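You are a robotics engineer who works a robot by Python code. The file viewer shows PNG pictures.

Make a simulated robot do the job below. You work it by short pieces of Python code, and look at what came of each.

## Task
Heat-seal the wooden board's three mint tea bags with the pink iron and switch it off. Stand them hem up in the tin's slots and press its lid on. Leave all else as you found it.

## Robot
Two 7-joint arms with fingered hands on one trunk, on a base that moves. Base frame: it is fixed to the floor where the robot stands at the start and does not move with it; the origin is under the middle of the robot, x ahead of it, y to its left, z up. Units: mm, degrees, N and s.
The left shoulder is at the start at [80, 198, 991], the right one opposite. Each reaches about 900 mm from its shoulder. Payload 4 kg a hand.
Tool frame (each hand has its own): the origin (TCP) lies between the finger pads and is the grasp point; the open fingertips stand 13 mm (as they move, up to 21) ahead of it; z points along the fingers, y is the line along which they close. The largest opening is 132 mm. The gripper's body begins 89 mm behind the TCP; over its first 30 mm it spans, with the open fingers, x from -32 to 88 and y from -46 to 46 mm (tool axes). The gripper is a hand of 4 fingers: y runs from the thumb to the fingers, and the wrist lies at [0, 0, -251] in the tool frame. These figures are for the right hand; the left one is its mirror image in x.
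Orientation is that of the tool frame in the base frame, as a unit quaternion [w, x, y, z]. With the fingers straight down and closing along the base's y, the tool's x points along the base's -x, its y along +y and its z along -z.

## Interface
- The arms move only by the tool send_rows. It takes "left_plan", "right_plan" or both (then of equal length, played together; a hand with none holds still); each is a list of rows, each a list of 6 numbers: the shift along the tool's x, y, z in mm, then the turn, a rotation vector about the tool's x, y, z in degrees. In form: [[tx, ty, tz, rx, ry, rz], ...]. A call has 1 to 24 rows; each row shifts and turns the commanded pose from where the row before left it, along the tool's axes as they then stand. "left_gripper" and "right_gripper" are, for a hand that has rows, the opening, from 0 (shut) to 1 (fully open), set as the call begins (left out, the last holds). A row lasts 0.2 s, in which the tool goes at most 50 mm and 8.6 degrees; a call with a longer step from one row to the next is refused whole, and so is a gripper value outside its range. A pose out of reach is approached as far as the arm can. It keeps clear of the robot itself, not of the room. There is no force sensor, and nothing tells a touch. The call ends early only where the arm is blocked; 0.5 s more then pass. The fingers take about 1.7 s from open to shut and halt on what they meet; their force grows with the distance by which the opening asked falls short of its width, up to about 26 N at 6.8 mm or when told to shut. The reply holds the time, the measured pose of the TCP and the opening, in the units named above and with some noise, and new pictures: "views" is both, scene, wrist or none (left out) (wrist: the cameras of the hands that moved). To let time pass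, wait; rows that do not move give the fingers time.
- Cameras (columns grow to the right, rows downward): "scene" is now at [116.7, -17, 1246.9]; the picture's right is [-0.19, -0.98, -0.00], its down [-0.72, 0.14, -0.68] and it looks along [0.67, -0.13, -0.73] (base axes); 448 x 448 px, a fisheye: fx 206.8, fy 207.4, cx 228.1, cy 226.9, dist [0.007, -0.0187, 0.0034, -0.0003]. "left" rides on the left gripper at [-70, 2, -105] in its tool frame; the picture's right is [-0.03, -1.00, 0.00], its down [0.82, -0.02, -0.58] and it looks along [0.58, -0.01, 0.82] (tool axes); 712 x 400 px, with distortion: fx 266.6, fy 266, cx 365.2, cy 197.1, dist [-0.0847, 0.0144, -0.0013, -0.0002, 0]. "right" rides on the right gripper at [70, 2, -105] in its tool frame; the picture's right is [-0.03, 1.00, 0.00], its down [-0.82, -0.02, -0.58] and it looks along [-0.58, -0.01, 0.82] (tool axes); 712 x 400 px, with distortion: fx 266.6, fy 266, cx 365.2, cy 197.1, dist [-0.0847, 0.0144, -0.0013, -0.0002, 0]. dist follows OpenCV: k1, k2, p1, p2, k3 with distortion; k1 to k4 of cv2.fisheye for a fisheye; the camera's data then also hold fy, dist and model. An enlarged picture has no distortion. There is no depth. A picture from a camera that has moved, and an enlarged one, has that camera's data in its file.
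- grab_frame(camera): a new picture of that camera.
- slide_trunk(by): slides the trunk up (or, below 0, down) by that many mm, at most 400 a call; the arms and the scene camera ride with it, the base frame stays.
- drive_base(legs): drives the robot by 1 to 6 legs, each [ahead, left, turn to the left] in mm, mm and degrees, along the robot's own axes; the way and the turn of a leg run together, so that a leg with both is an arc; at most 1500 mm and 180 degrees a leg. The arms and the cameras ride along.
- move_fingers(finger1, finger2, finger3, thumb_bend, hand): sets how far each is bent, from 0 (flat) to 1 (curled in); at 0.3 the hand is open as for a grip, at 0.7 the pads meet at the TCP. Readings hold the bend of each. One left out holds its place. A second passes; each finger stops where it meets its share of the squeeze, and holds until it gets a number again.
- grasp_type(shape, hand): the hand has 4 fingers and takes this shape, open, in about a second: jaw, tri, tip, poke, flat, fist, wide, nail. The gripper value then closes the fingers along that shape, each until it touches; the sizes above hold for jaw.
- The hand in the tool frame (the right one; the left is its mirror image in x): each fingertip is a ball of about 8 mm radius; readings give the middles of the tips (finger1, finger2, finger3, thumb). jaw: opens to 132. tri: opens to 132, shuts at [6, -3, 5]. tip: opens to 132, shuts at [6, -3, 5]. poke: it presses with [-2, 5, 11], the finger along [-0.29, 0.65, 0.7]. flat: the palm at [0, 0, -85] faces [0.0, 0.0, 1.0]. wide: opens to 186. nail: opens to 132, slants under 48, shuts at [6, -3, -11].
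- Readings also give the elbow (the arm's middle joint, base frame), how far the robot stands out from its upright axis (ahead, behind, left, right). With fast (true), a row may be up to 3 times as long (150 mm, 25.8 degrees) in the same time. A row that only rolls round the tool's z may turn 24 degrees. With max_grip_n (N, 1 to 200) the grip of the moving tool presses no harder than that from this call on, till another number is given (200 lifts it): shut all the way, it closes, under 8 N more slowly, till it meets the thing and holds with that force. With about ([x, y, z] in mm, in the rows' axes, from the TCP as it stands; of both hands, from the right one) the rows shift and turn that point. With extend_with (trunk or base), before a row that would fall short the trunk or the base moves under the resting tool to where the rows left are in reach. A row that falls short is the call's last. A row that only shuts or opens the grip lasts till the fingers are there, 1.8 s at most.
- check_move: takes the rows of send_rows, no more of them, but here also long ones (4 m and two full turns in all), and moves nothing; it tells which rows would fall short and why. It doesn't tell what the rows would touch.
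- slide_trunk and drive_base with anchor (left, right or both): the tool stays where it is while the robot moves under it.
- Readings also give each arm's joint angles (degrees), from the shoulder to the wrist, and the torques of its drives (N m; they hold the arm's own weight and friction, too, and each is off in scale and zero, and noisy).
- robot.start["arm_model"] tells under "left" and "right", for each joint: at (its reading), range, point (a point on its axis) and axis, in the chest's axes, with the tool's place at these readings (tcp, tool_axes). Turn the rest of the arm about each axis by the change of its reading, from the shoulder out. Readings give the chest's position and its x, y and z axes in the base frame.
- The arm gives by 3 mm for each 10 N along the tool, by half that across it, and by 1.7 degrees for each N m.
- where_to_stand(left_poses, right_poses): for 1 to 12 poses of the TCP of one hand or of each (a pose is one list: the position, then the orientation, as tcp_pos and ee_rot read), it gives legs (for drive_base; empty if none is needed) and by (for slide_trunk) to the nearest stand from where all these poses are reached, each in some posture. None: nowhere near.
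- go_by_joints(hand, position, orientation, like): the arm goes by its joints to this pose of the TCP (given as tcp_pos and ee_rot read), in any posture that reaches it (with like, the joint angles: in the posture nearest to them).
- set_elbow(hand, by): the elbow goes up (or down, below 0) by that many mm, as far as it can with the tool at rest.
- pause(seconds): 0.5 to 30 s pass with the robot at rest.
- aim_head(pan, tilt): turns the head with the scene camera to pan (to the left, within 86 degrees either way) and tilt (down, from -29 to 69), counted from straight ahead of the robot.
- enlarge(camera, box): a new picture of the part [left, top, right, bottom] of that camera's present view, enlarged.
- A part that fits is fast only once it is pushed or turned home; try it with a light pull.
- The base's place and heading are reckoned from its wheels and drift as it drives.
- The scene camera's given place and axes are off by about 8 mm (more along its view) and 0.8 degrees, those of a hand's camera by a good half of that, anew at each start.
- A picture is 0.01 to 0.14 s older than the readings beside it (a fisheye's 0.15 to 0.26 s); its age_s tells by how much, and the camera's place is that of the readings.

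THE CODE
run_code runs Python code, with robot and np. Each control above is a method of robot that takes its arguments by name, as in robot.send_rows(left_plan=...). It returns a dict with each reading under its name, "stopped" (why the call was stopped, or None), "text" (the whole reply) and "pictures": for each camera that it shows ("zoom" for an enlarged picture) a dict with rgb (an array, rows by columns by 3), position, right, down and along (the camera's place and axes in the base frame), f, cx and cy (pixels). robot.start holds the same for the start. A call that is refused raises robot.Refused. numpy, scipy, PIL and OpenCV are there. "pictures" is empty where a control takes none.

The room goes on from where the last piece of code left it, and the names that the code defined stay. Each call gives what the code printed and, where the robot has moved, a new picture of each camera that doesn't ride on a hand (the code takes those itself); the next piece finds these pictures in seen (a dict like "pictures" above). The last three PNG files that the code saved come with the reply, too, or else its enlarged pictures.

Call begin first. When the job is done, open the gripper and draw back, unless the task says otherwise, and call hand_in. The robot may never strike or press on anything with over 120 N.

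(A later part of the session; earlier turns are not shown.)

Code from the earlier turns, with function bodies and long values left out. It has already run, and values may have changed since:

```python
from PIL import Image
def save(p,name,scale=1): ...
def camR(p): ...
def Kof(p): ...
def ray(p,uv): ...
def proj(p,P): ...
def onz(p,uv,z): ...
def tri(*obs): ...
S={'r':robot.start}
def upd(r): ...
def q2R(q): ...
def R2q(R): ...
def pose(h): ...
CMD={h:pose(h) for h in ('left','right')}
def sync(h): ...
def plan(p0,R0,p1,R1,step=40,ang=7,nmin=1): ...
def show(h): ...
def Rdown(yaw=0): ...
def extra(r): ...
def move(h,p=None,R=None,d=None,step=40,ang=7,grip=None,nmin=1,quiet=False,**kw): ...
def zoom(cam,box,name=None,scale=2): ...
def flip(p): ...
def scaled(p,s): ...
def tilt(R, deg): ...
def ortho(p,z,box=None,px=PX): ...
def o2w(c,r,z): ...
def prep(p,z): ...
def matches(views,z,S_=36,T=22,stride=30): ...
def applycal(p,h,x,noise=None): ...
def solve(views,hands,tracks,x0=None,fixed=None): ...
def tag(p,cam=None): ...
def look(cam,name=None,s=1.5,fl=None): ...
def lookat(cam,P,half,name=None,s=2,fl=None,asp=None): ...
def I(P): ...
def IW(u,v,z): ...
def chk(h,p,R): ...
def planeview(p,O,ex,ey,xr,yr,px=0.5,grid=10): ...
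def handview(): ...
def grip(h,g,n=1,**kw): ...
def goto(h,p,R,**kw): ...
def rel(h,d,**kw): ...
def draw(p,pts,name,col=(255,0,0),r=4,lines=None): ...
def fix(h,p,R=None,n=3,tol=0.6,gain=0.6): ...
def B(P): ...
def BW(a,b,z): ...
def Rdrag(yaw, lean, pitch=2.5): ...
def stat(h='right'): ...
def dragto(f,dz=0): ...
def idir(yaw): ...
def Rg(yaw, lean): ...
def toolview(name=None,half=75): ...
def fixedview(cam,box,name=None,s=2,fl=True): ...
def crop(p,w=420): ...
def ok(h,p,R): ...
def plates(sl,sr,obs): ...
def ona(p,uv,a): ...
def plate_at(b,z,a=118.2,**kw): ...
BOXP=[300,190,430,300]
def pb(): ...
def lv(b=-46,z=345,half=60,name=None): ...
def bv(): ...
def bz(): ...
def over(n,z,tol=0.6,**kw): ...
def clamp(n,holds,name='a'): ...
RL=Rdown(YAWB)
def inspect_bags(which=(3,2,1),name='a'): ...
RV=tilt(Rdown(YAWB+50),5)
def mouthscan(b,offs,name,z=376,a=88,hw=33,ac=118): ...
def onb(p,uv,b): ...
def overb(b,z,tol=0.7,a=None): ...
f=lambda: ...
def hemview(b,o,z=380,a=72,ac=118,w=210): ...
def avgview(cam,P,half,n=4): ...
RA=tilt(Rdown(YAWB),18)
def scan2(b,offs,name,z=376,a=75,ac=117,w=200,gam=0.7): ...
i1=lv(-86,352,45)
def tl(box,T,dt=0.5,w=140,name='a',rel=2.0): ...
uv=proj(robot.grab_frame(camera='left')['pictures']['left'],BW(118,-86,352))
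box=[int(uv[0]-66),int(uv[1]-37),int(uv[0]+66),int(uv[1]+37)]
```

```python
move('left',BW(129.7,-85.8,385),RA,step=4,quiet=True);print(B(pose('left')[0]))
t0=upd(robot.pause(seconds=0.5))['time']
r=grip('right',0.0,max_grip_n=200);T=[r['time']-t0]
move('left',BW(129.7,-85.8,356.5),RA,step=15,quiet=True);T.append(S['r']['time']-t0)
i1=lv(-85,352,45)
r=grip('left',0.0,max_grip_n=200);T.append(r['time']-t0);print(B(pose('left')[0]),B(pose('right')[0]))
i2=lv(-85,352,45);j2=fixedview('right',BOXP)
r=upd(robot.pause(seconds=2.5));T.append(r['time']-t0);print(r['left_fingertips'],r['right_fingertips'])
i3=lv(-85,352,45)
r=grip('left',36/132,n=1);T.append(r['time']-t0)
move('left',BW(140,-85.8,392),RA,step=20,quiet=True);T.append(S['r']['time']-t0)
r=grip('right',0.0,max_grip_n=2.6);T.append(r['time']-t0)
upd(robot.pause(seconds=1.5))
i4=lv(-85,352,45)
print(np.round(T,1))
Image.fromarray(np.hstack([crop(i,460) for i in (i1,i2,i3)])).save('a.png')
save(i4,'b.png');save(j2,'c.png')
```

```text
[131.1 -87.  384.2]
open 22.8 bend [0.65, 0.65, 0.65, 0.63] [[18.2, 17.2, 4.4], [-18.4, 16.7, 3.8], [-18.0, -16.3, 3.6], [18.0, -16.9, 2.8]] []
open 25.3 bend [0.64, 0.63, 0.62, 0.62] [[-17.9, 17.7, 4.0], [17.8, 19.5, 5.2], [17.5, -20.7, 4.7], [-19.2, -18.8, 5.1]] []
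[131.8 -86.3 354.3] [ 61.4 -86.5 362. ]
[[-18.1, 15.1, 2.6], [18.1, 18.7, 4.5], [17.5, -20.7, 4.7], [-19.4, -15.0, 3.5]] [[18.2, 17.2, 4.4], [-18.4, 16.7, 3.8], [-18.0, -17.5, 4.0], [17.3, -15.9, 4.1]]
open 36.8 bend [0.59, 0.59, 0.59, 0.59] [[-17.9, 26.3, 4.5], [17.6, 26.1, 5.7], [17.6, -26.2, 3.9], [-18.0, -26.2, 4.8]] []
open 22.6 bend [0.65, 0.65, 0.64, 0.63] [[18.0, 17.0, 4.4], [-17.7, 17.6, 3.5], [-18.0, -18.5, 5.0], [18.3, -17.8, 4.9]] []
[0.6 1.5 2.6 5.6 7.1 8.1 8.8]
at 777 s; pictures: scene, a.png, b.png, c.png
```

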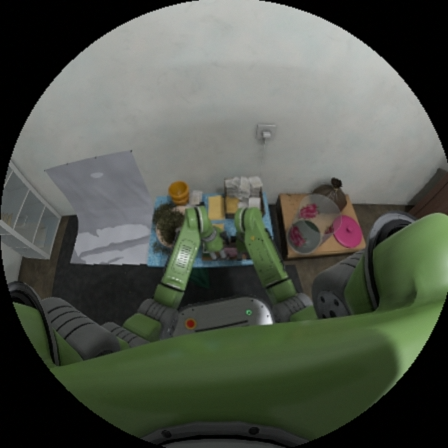

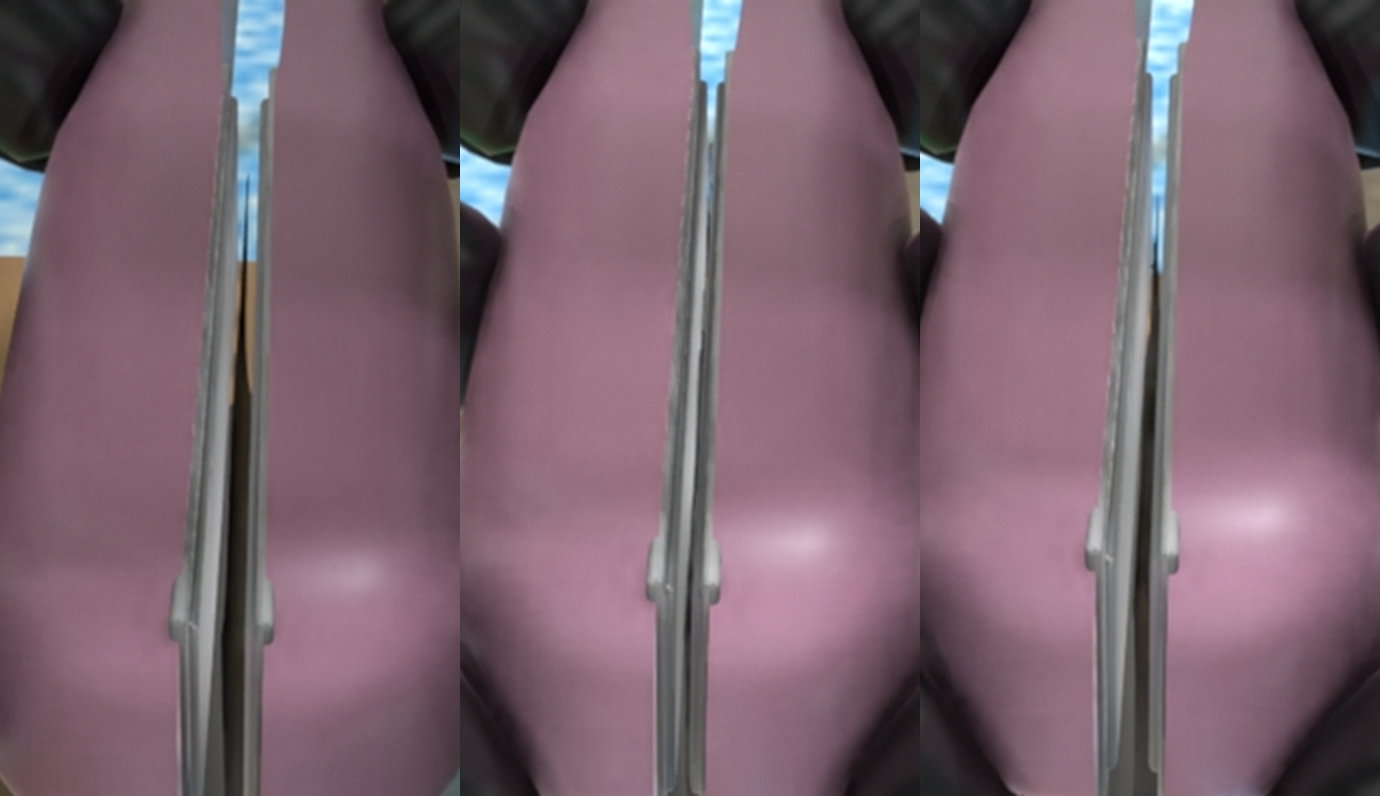

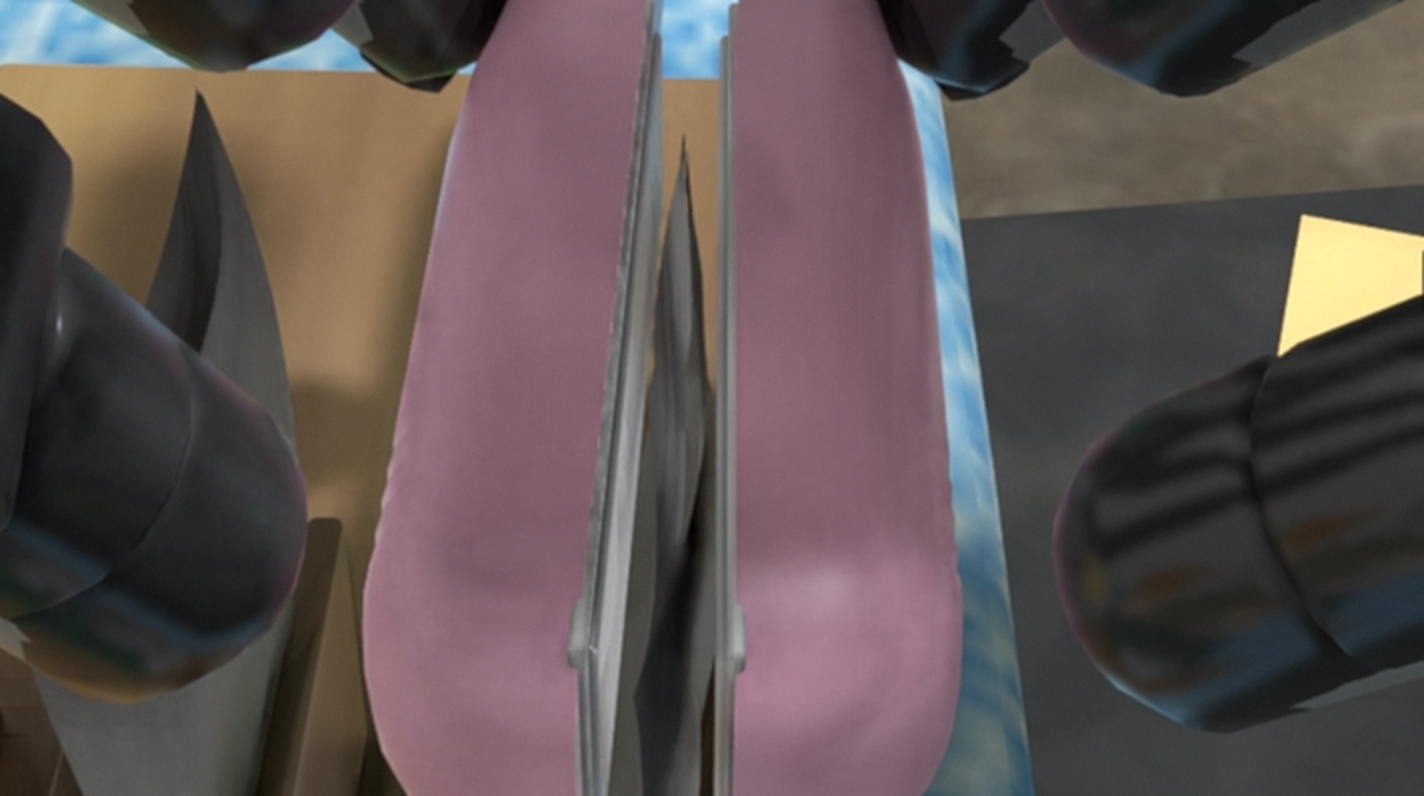

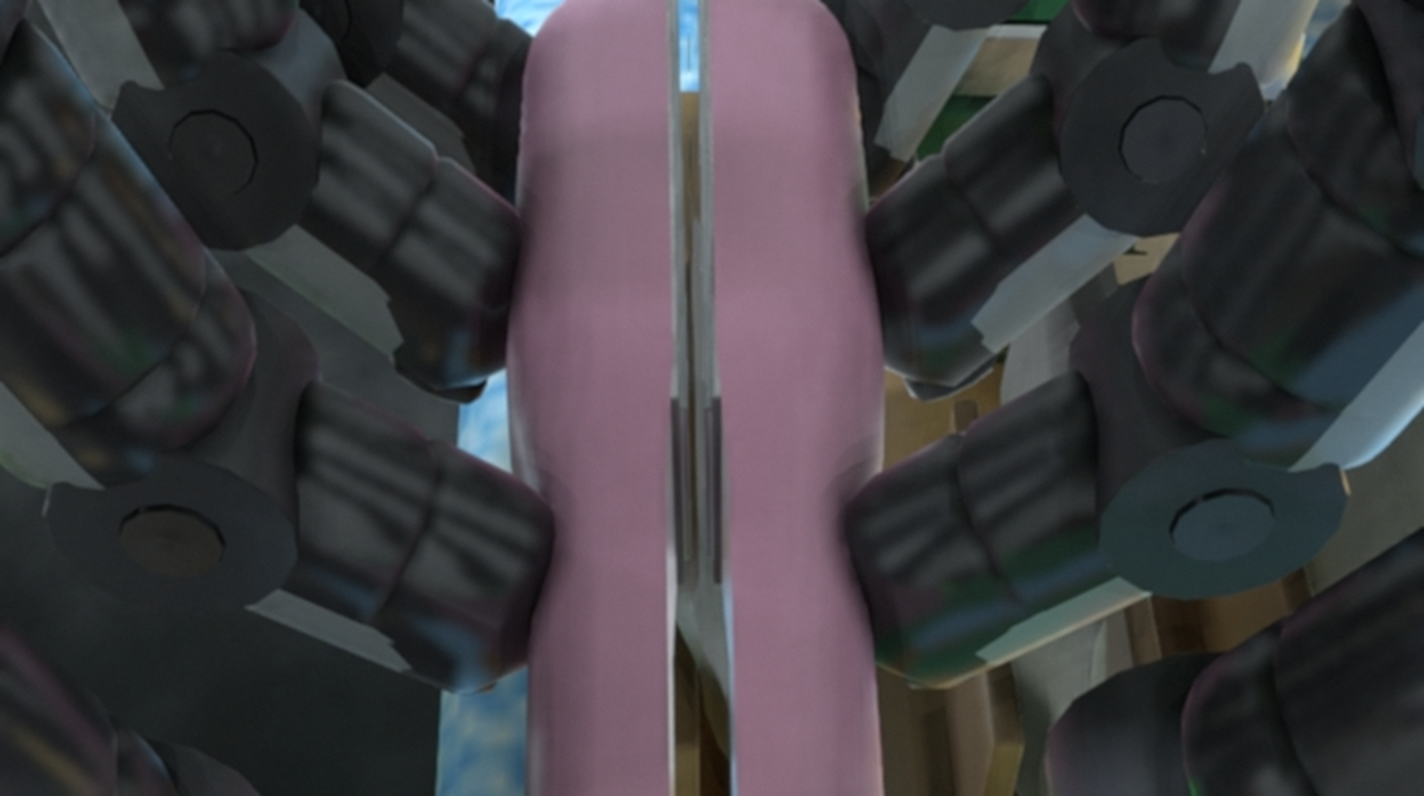

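```python
move('left',BW(175,-85.8,425),RA,quiet=True)
overb(-86.5,392,tol=3,a=61)
r=grip('right',0.0,max_grip_n=7)
save(lv(-85,350,50),'c.png')
move('right',BW(-75,-30,410),CMD['right'][1],quiet=True)
r=grip('left',1.0,n=1)
move('left',BW(190,-110,405),RV,quiet=True)
pB=lookat('left',BW(118,-62,340),62,'b')
move('left',BW(130,-90,405),RL,quiet=True)
scan2(-86,[6,0,-6,-12,-18,-24,-30],'a',z=378)
```

```text
right at [ 600.5 -147.1  391.6] off [ 0.2  1.4 -0.4] rot [ 0.1  0.1 -0.2]
B [ 62.4 -86.6 391.6] want [ 61.  -86.5 392. ]
open 23.9 bend [0.65, 0.65, 0.65, 0.63] [[18.3, 17.2, 4.9], [-18.3, 18.2, 4.4], [-17.8, -18.2, 3.4], [18.0, -18.7, 4.1]] []
open 132.0 bend [0.3, 0.3, 0.3, 0.3] [[-18.3, 74.5, 6.6], [17.6, 73.7, 6.1], [18.1, -74.2, 6.4], [-18.9, -75.1, 5.5]] []
[146.7 -82.  482.6]
[145.8 -88.1 482.6]
[145.4 -93.9 482.4]
[146.  -99.4 481.4]
[ 146.  -104.4  481.7]
[ 145.5 -110.9  481.6]
[ 145.2 -117.3  482. ]
at 790 s; pictures: scene, c.png, b.png, a.png
```

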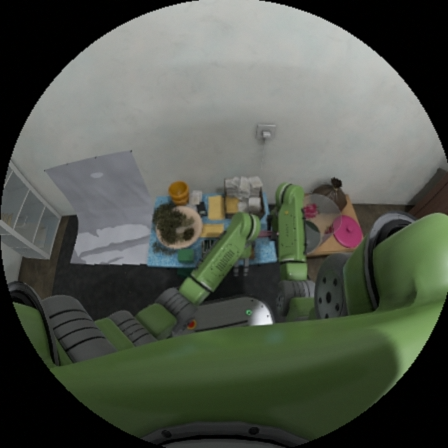

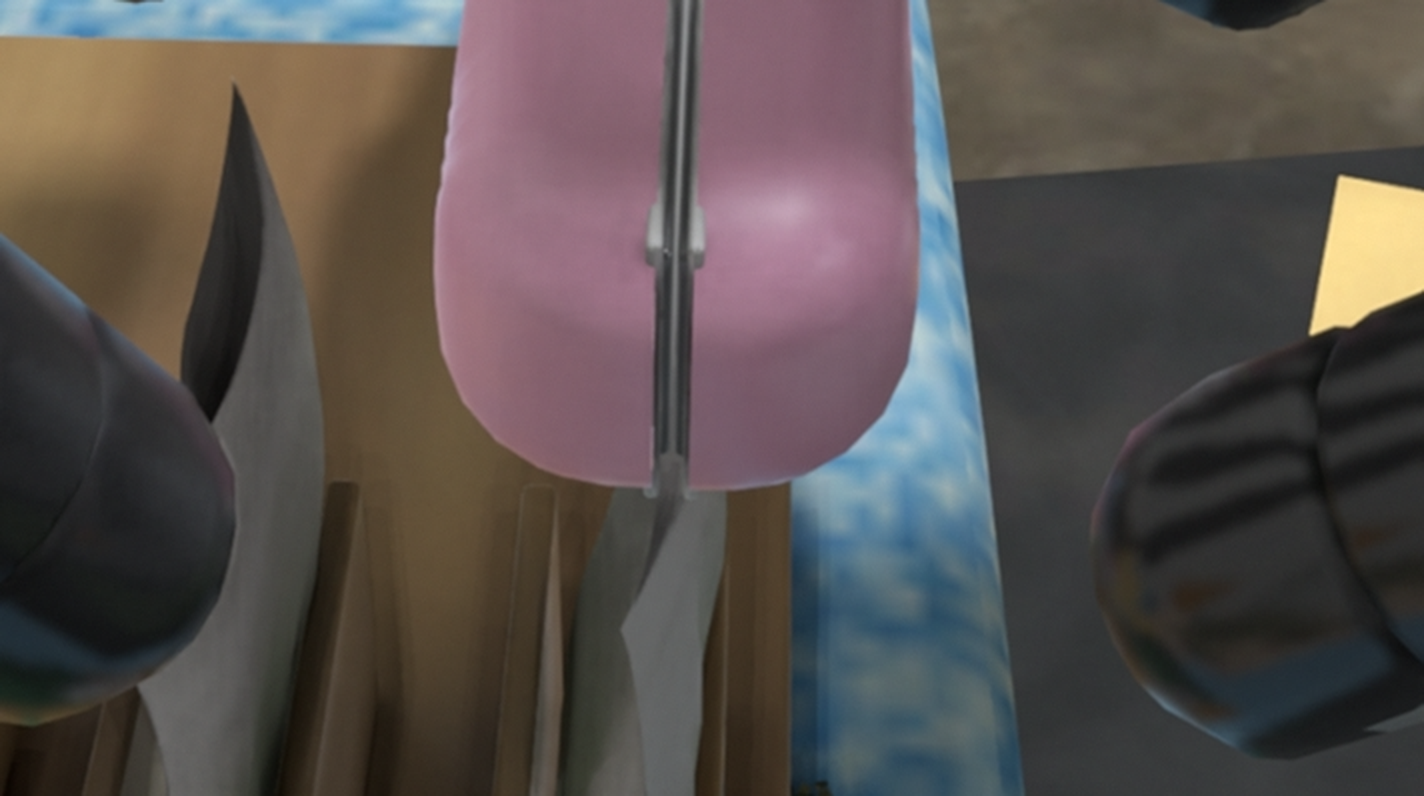

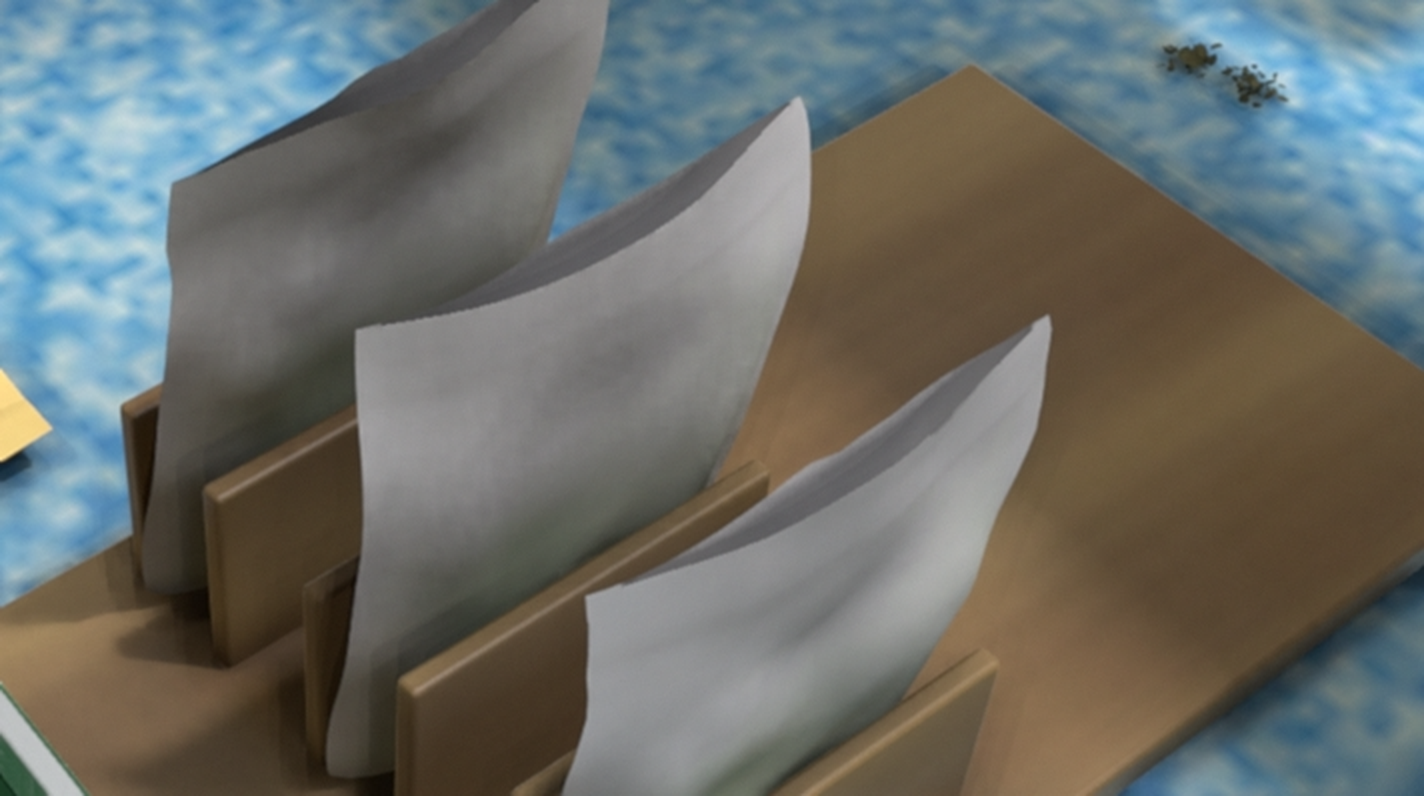

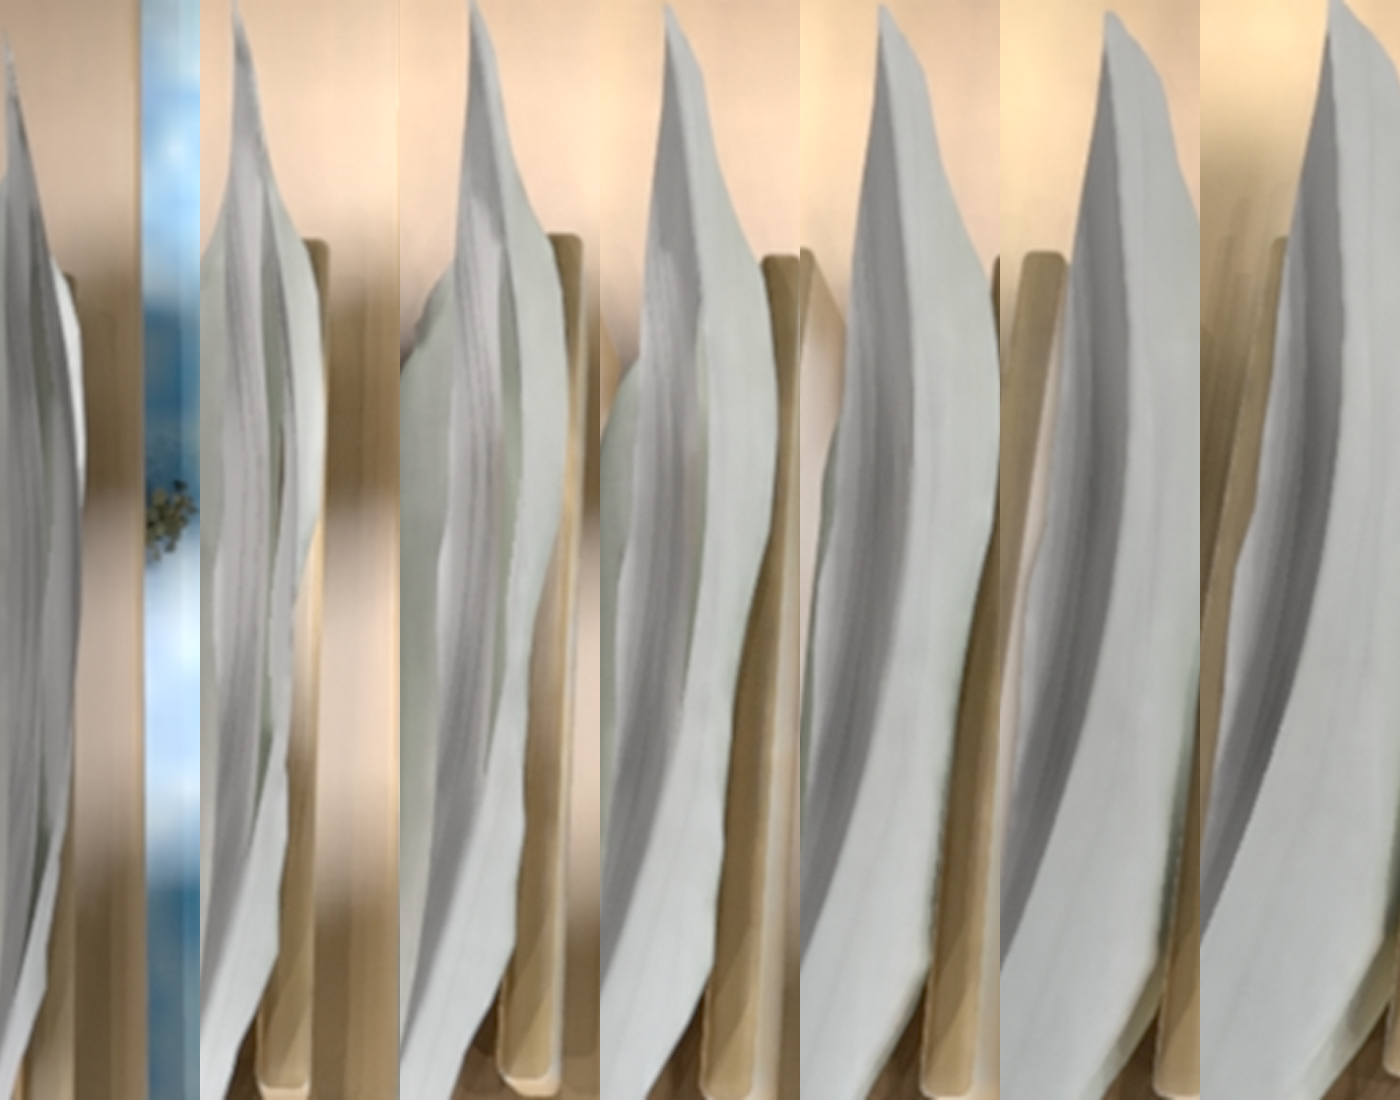

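```python
move('left',BW(150,-90,410),RL,quiet=True)
move('left',BW(215,-85,395),RA,quiet=True)
overb(-86,392,tol=1.0,a=61)
r=grip('right',0.0,max_grip_n=2.3);upd(robot.pause(seconds=2))
overb(-86,384,tol=0.8,a=61)
save(lv(-85,355,45),'a.png')
save(fixedview('right',BOXP),'b.png')
```

```text
right at [ 600.9 -147.4  392.2] off [0.1 1.2 0.2] rot [0.4 0.  0.4]
B [ 62.2 -86.1 392.2] want [ 61. -86. 392.]
open 23.1 bend [0.65, 0.64, 0.64, 0.63] [[17.6, 18.3, 5.4], [-18.4, 19.2, 4.8], [-18.4, -18.6, 5.2], [17.3, -18.8, 5.2]] []
right at [ 601.4 -148.4  383.5] off [ 0.6  0.2 -0.5] rot [-0.1 -0.2 -0.2]
B [ 61.3 -85.5 383.5] want [ 61. -86. 384.]
at 801 s; pictures: scene, a.png, b.png
```

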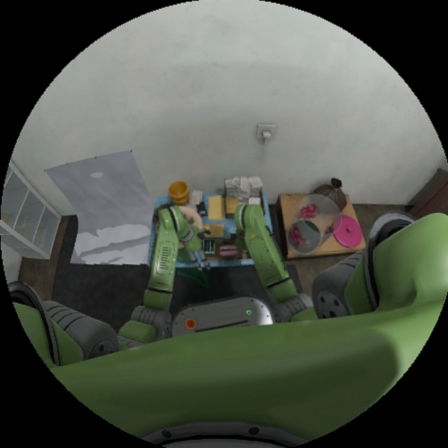

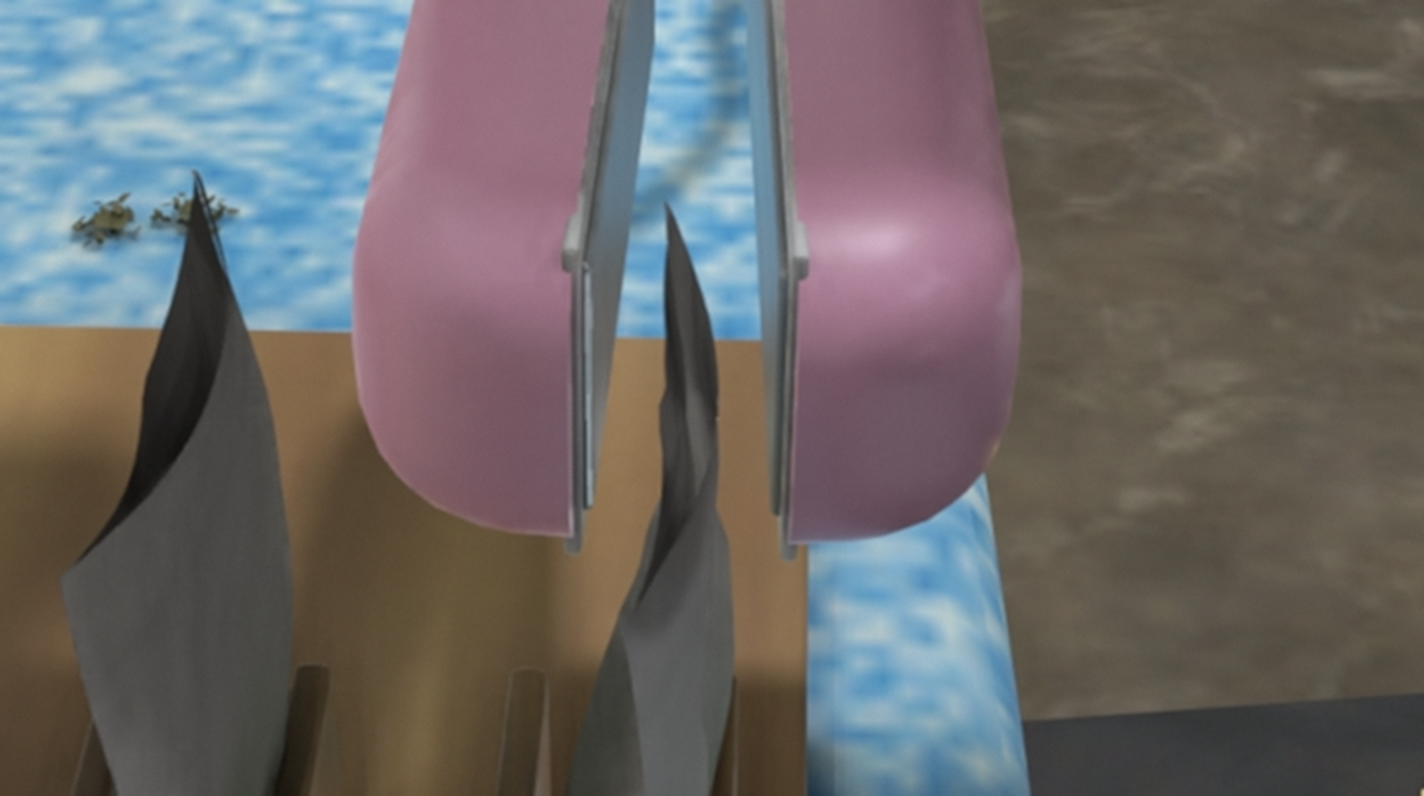

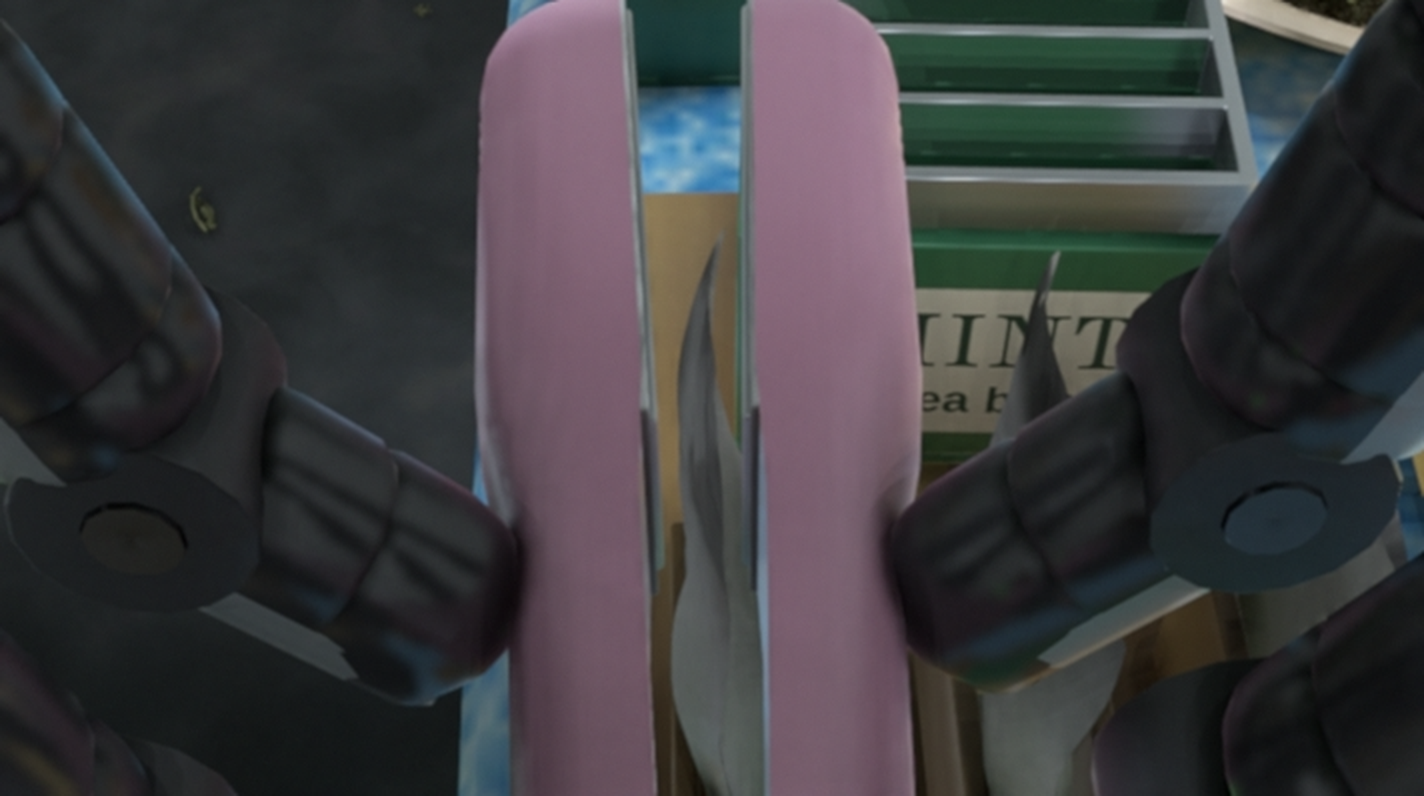

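```python
overb(-85,366,tol=1.2,a=61)
overb(-83.5,352,tol=0.8,a=61)
uv=proj(robot.grab_frame(camera='left')['pictures']['left'],BW(120,-84,345));box=[int(uv[0]-66),int(uv[1]-37),int(uv[0]+66),int(uv[1]+37)]
ims=tl(box,3.0,1.1,w=270,rel=2.3)
save(fixedview('right',BOXP),'b.png')
```

```text
right at [ 601.2 -147.9  365.2] off [-0.6  0.8 -0.8] rot [ 0.3 -0.  -0.2]
B [ 61.7 -85.7 365.2] want [ 61. -85. 366.]
right at [ 603.6 -148.3  351.9] off [ 0.3  0.7 -0.1] rot [ 0.1 -0.1 -0. ]
B [ 61.7 -83.3 351.9] want [ 61.  -83.5 352. ]
open 22.7 bend [0.66, 0.66, 0.65, 0.63] [[18.0, 16.3, 4.2], [-18.1, 15.9, 2.5], [-18.5, -17.1, 4.1], [18.1, -16.8, 4.3]] []
open 23.3 bend [0.65, 0.65, 0.64, 0.63] [[17.8, 17.2, 4.1], [-18.3, 18.3, 3.5], [-17.9, -17.7, 4.0], [18.5, -18.6, 5.0]] []
[0, 0.6, 1.9, 3.0, 3.6]
at 812 s; pictures: scene, a.png, b.png
```

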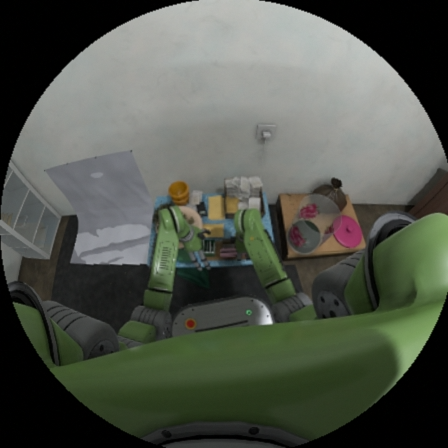

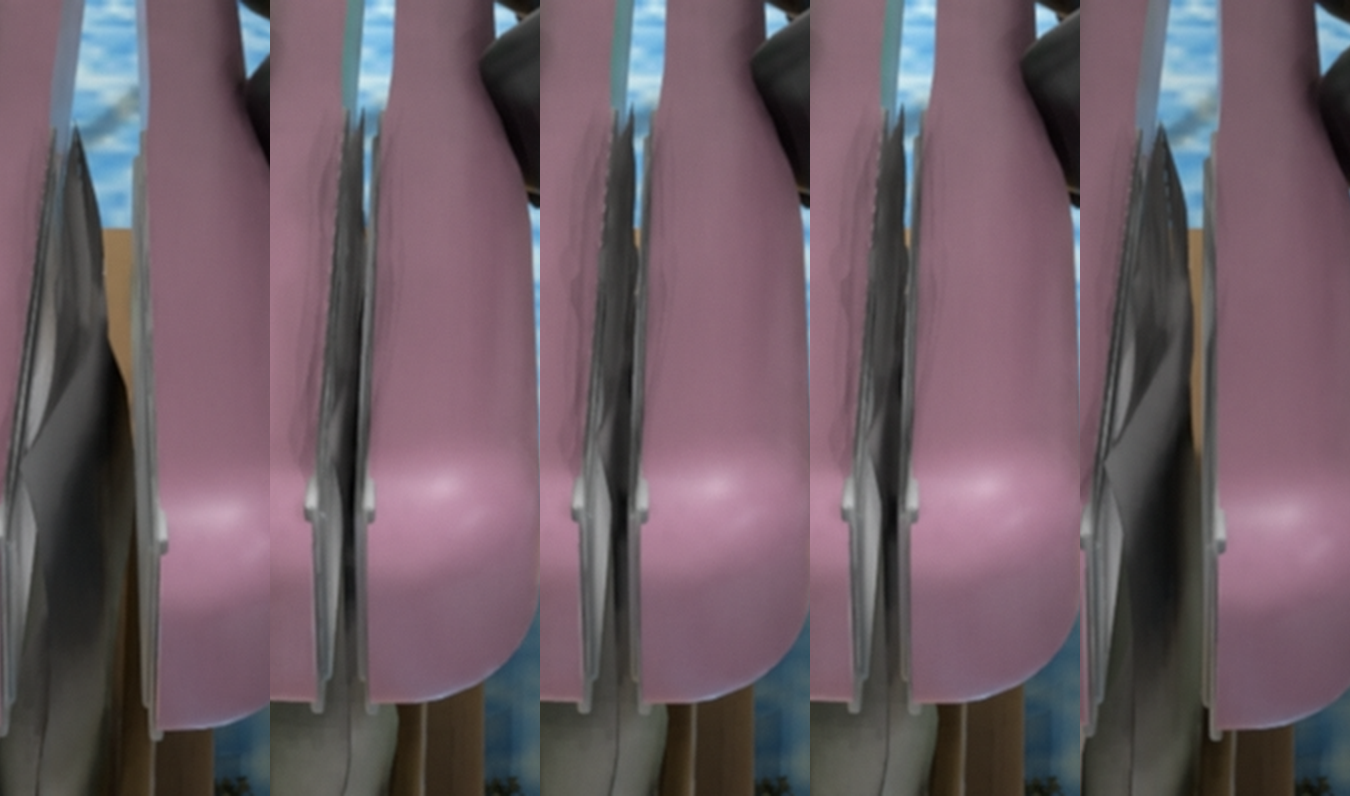

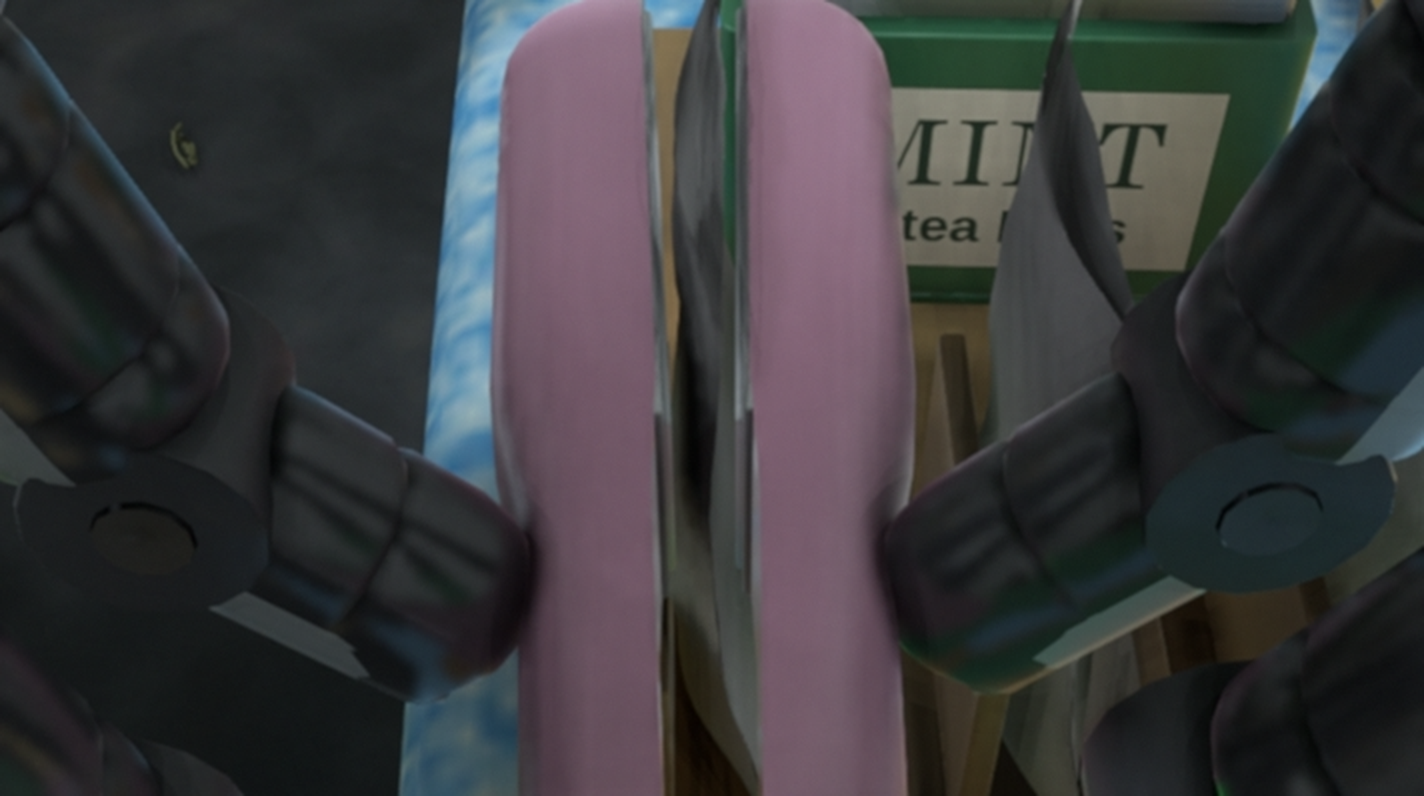

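```python
overb(-84,372,tol=3,a=61)
overb(-84,395,tol=3,a=61)
r=grip('right',0.0,max_grip_n=7)
move('right',BW(-75,-30,410),CMD['right'][1],quiet=True)
move('left',BW(190,-110,405),RV,quiet=True)
pB=lookat('left',BW(118,-52,340),70,'b')
move('left',BW(130,-90,405),RL,quiet=True)
scan2(-84,[14,7,0,-7,-14,-21,-28],'a',z=378)
```

```text
right at [ 603.5 -149.1  373.1] off [ 0.7 -0.2  1.1] rot [ 0.1 -0.1 -0. ]
B [ 60.9 -83.3 373.1] want [ 61. -84. 372.]
right at [ 603.1 -149.5  393.6] off [ 0.3 -0.6 -1.4] rot [ 0.1 -0.1  0.1]
B [ 60.5 -83.6 393.6] want [ 61. -84. 395.]
open 22.1 bend [0.65, 0.64, 0.64, 0.63] [[17.9, 17.2, 4.9], [-18.2, 17.8, 4.6], [-18.0, -17.6, 3.8], [18.0, -18.1, 4.6]] []
[146.  -69.8 484.1]
[146.2 -76.8 482.7]
[145.  -85.  483.6]
[145.2 -92.3 484.8]
[144.4 -98.8 482.9]
[ 144.8 -106.3  482.4]
[ 145.8 -114.3  481. ]
at 825 s; pictures: scene, b.png, a.png
```

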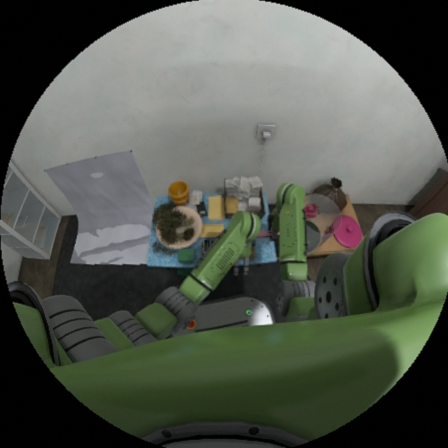

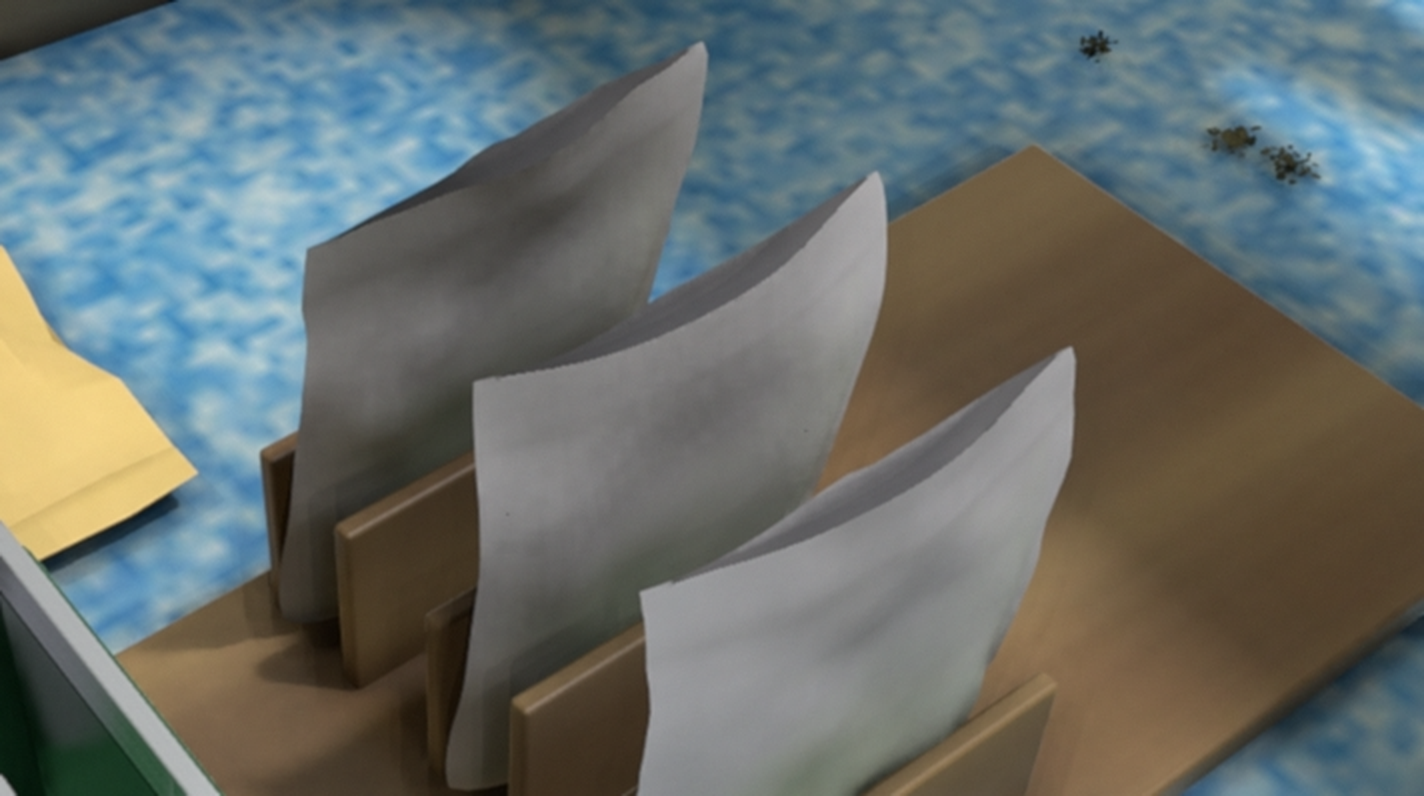

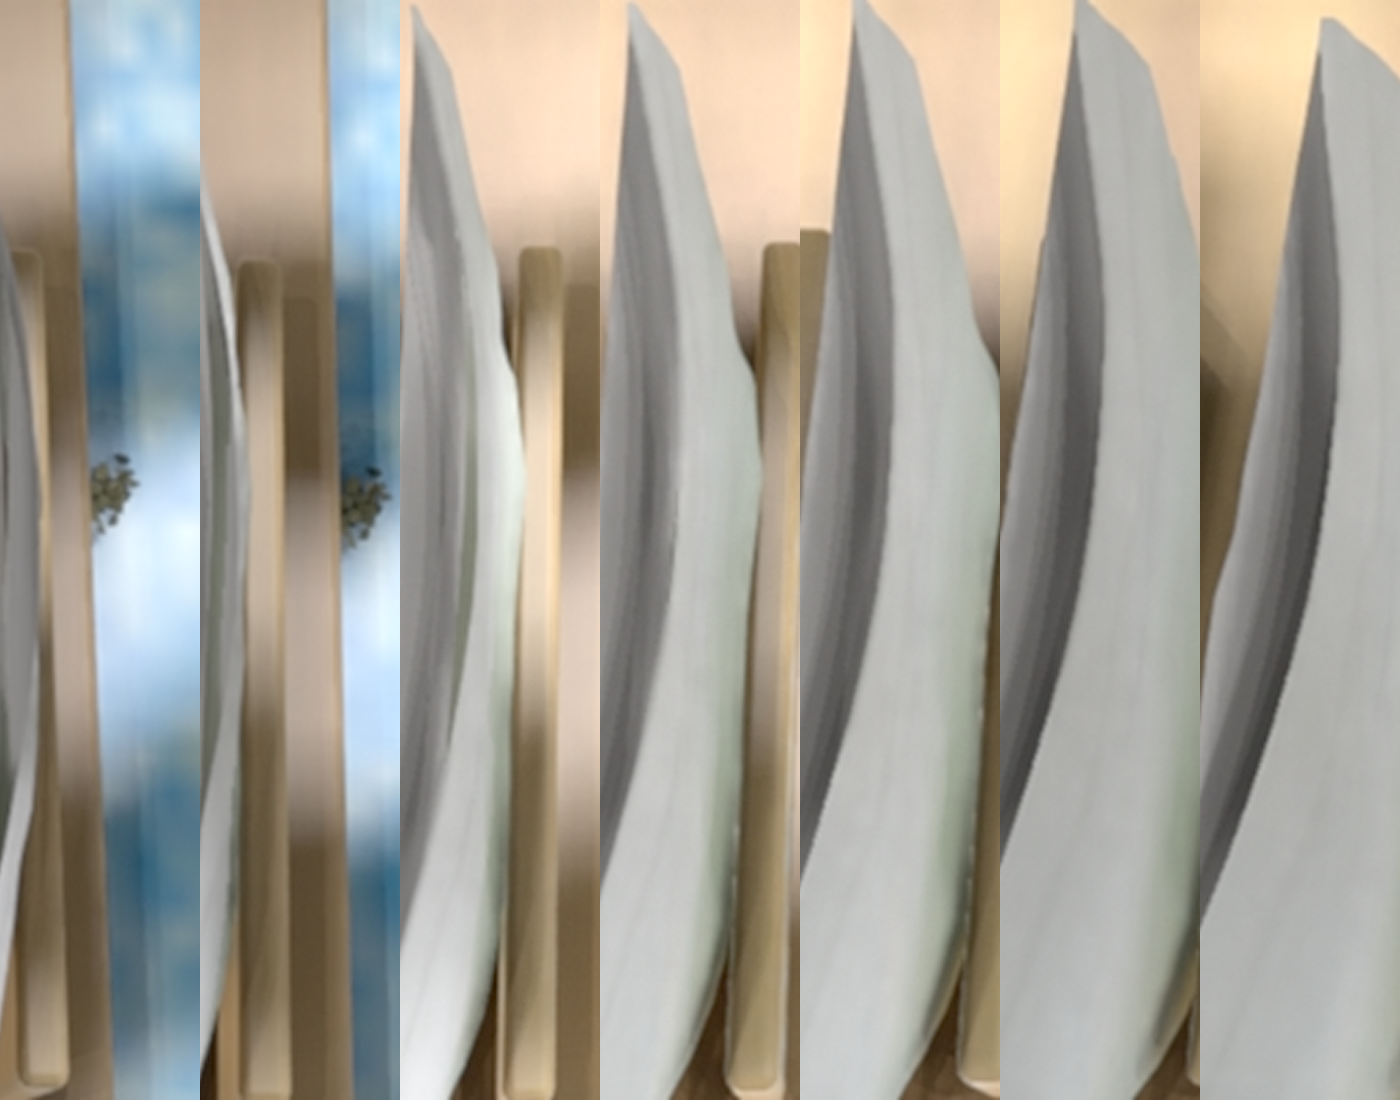

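```python
move('left',BW(150,-70,415),RL,quiet=True)
move('left',BW(235,10,400),RA,quiet=True)
overb(22,400,tol=2,a=20)
overb(25,345,tol=1.5,a=34)
overb(26,330,tol=1.0,a=34)
print(S['r']['right_fingertips'])
look('left','l')
look('right','r')
p=lookat('left',BW(80,28,305),75,'a',fl=True)
```

```text
right at [ 699.5 -207.   398.8] off [-1.   0.  -1.2] rot [ 0.  0. -0.]
B [ 19.9  21.  398.8] want [ 20.  22. 400.]
right at [ 704.2 -192.3  345.1] off [-1.6  1.4  0.1] rot [ 0.1 -0.1 -0. ]
B [ 35.1  23.2 345.1] want [ 34.  25. 345.]
right at [ 707.6 -194.   329.6] off [ 0.8 -0.1 -0.4] rot [0.  0.2 0.1]
B [ 34.   26.9 329.6] want [ 34.  26. 330.]
[[17.9, 17.2, 4.9], [-17.8, 16.8, 4.1], [-18.1, -18.0, 5.7], [18.0, -18.1, 4.6]]
at 834 s; pictures: scene, l.png, r.png, a.png
```

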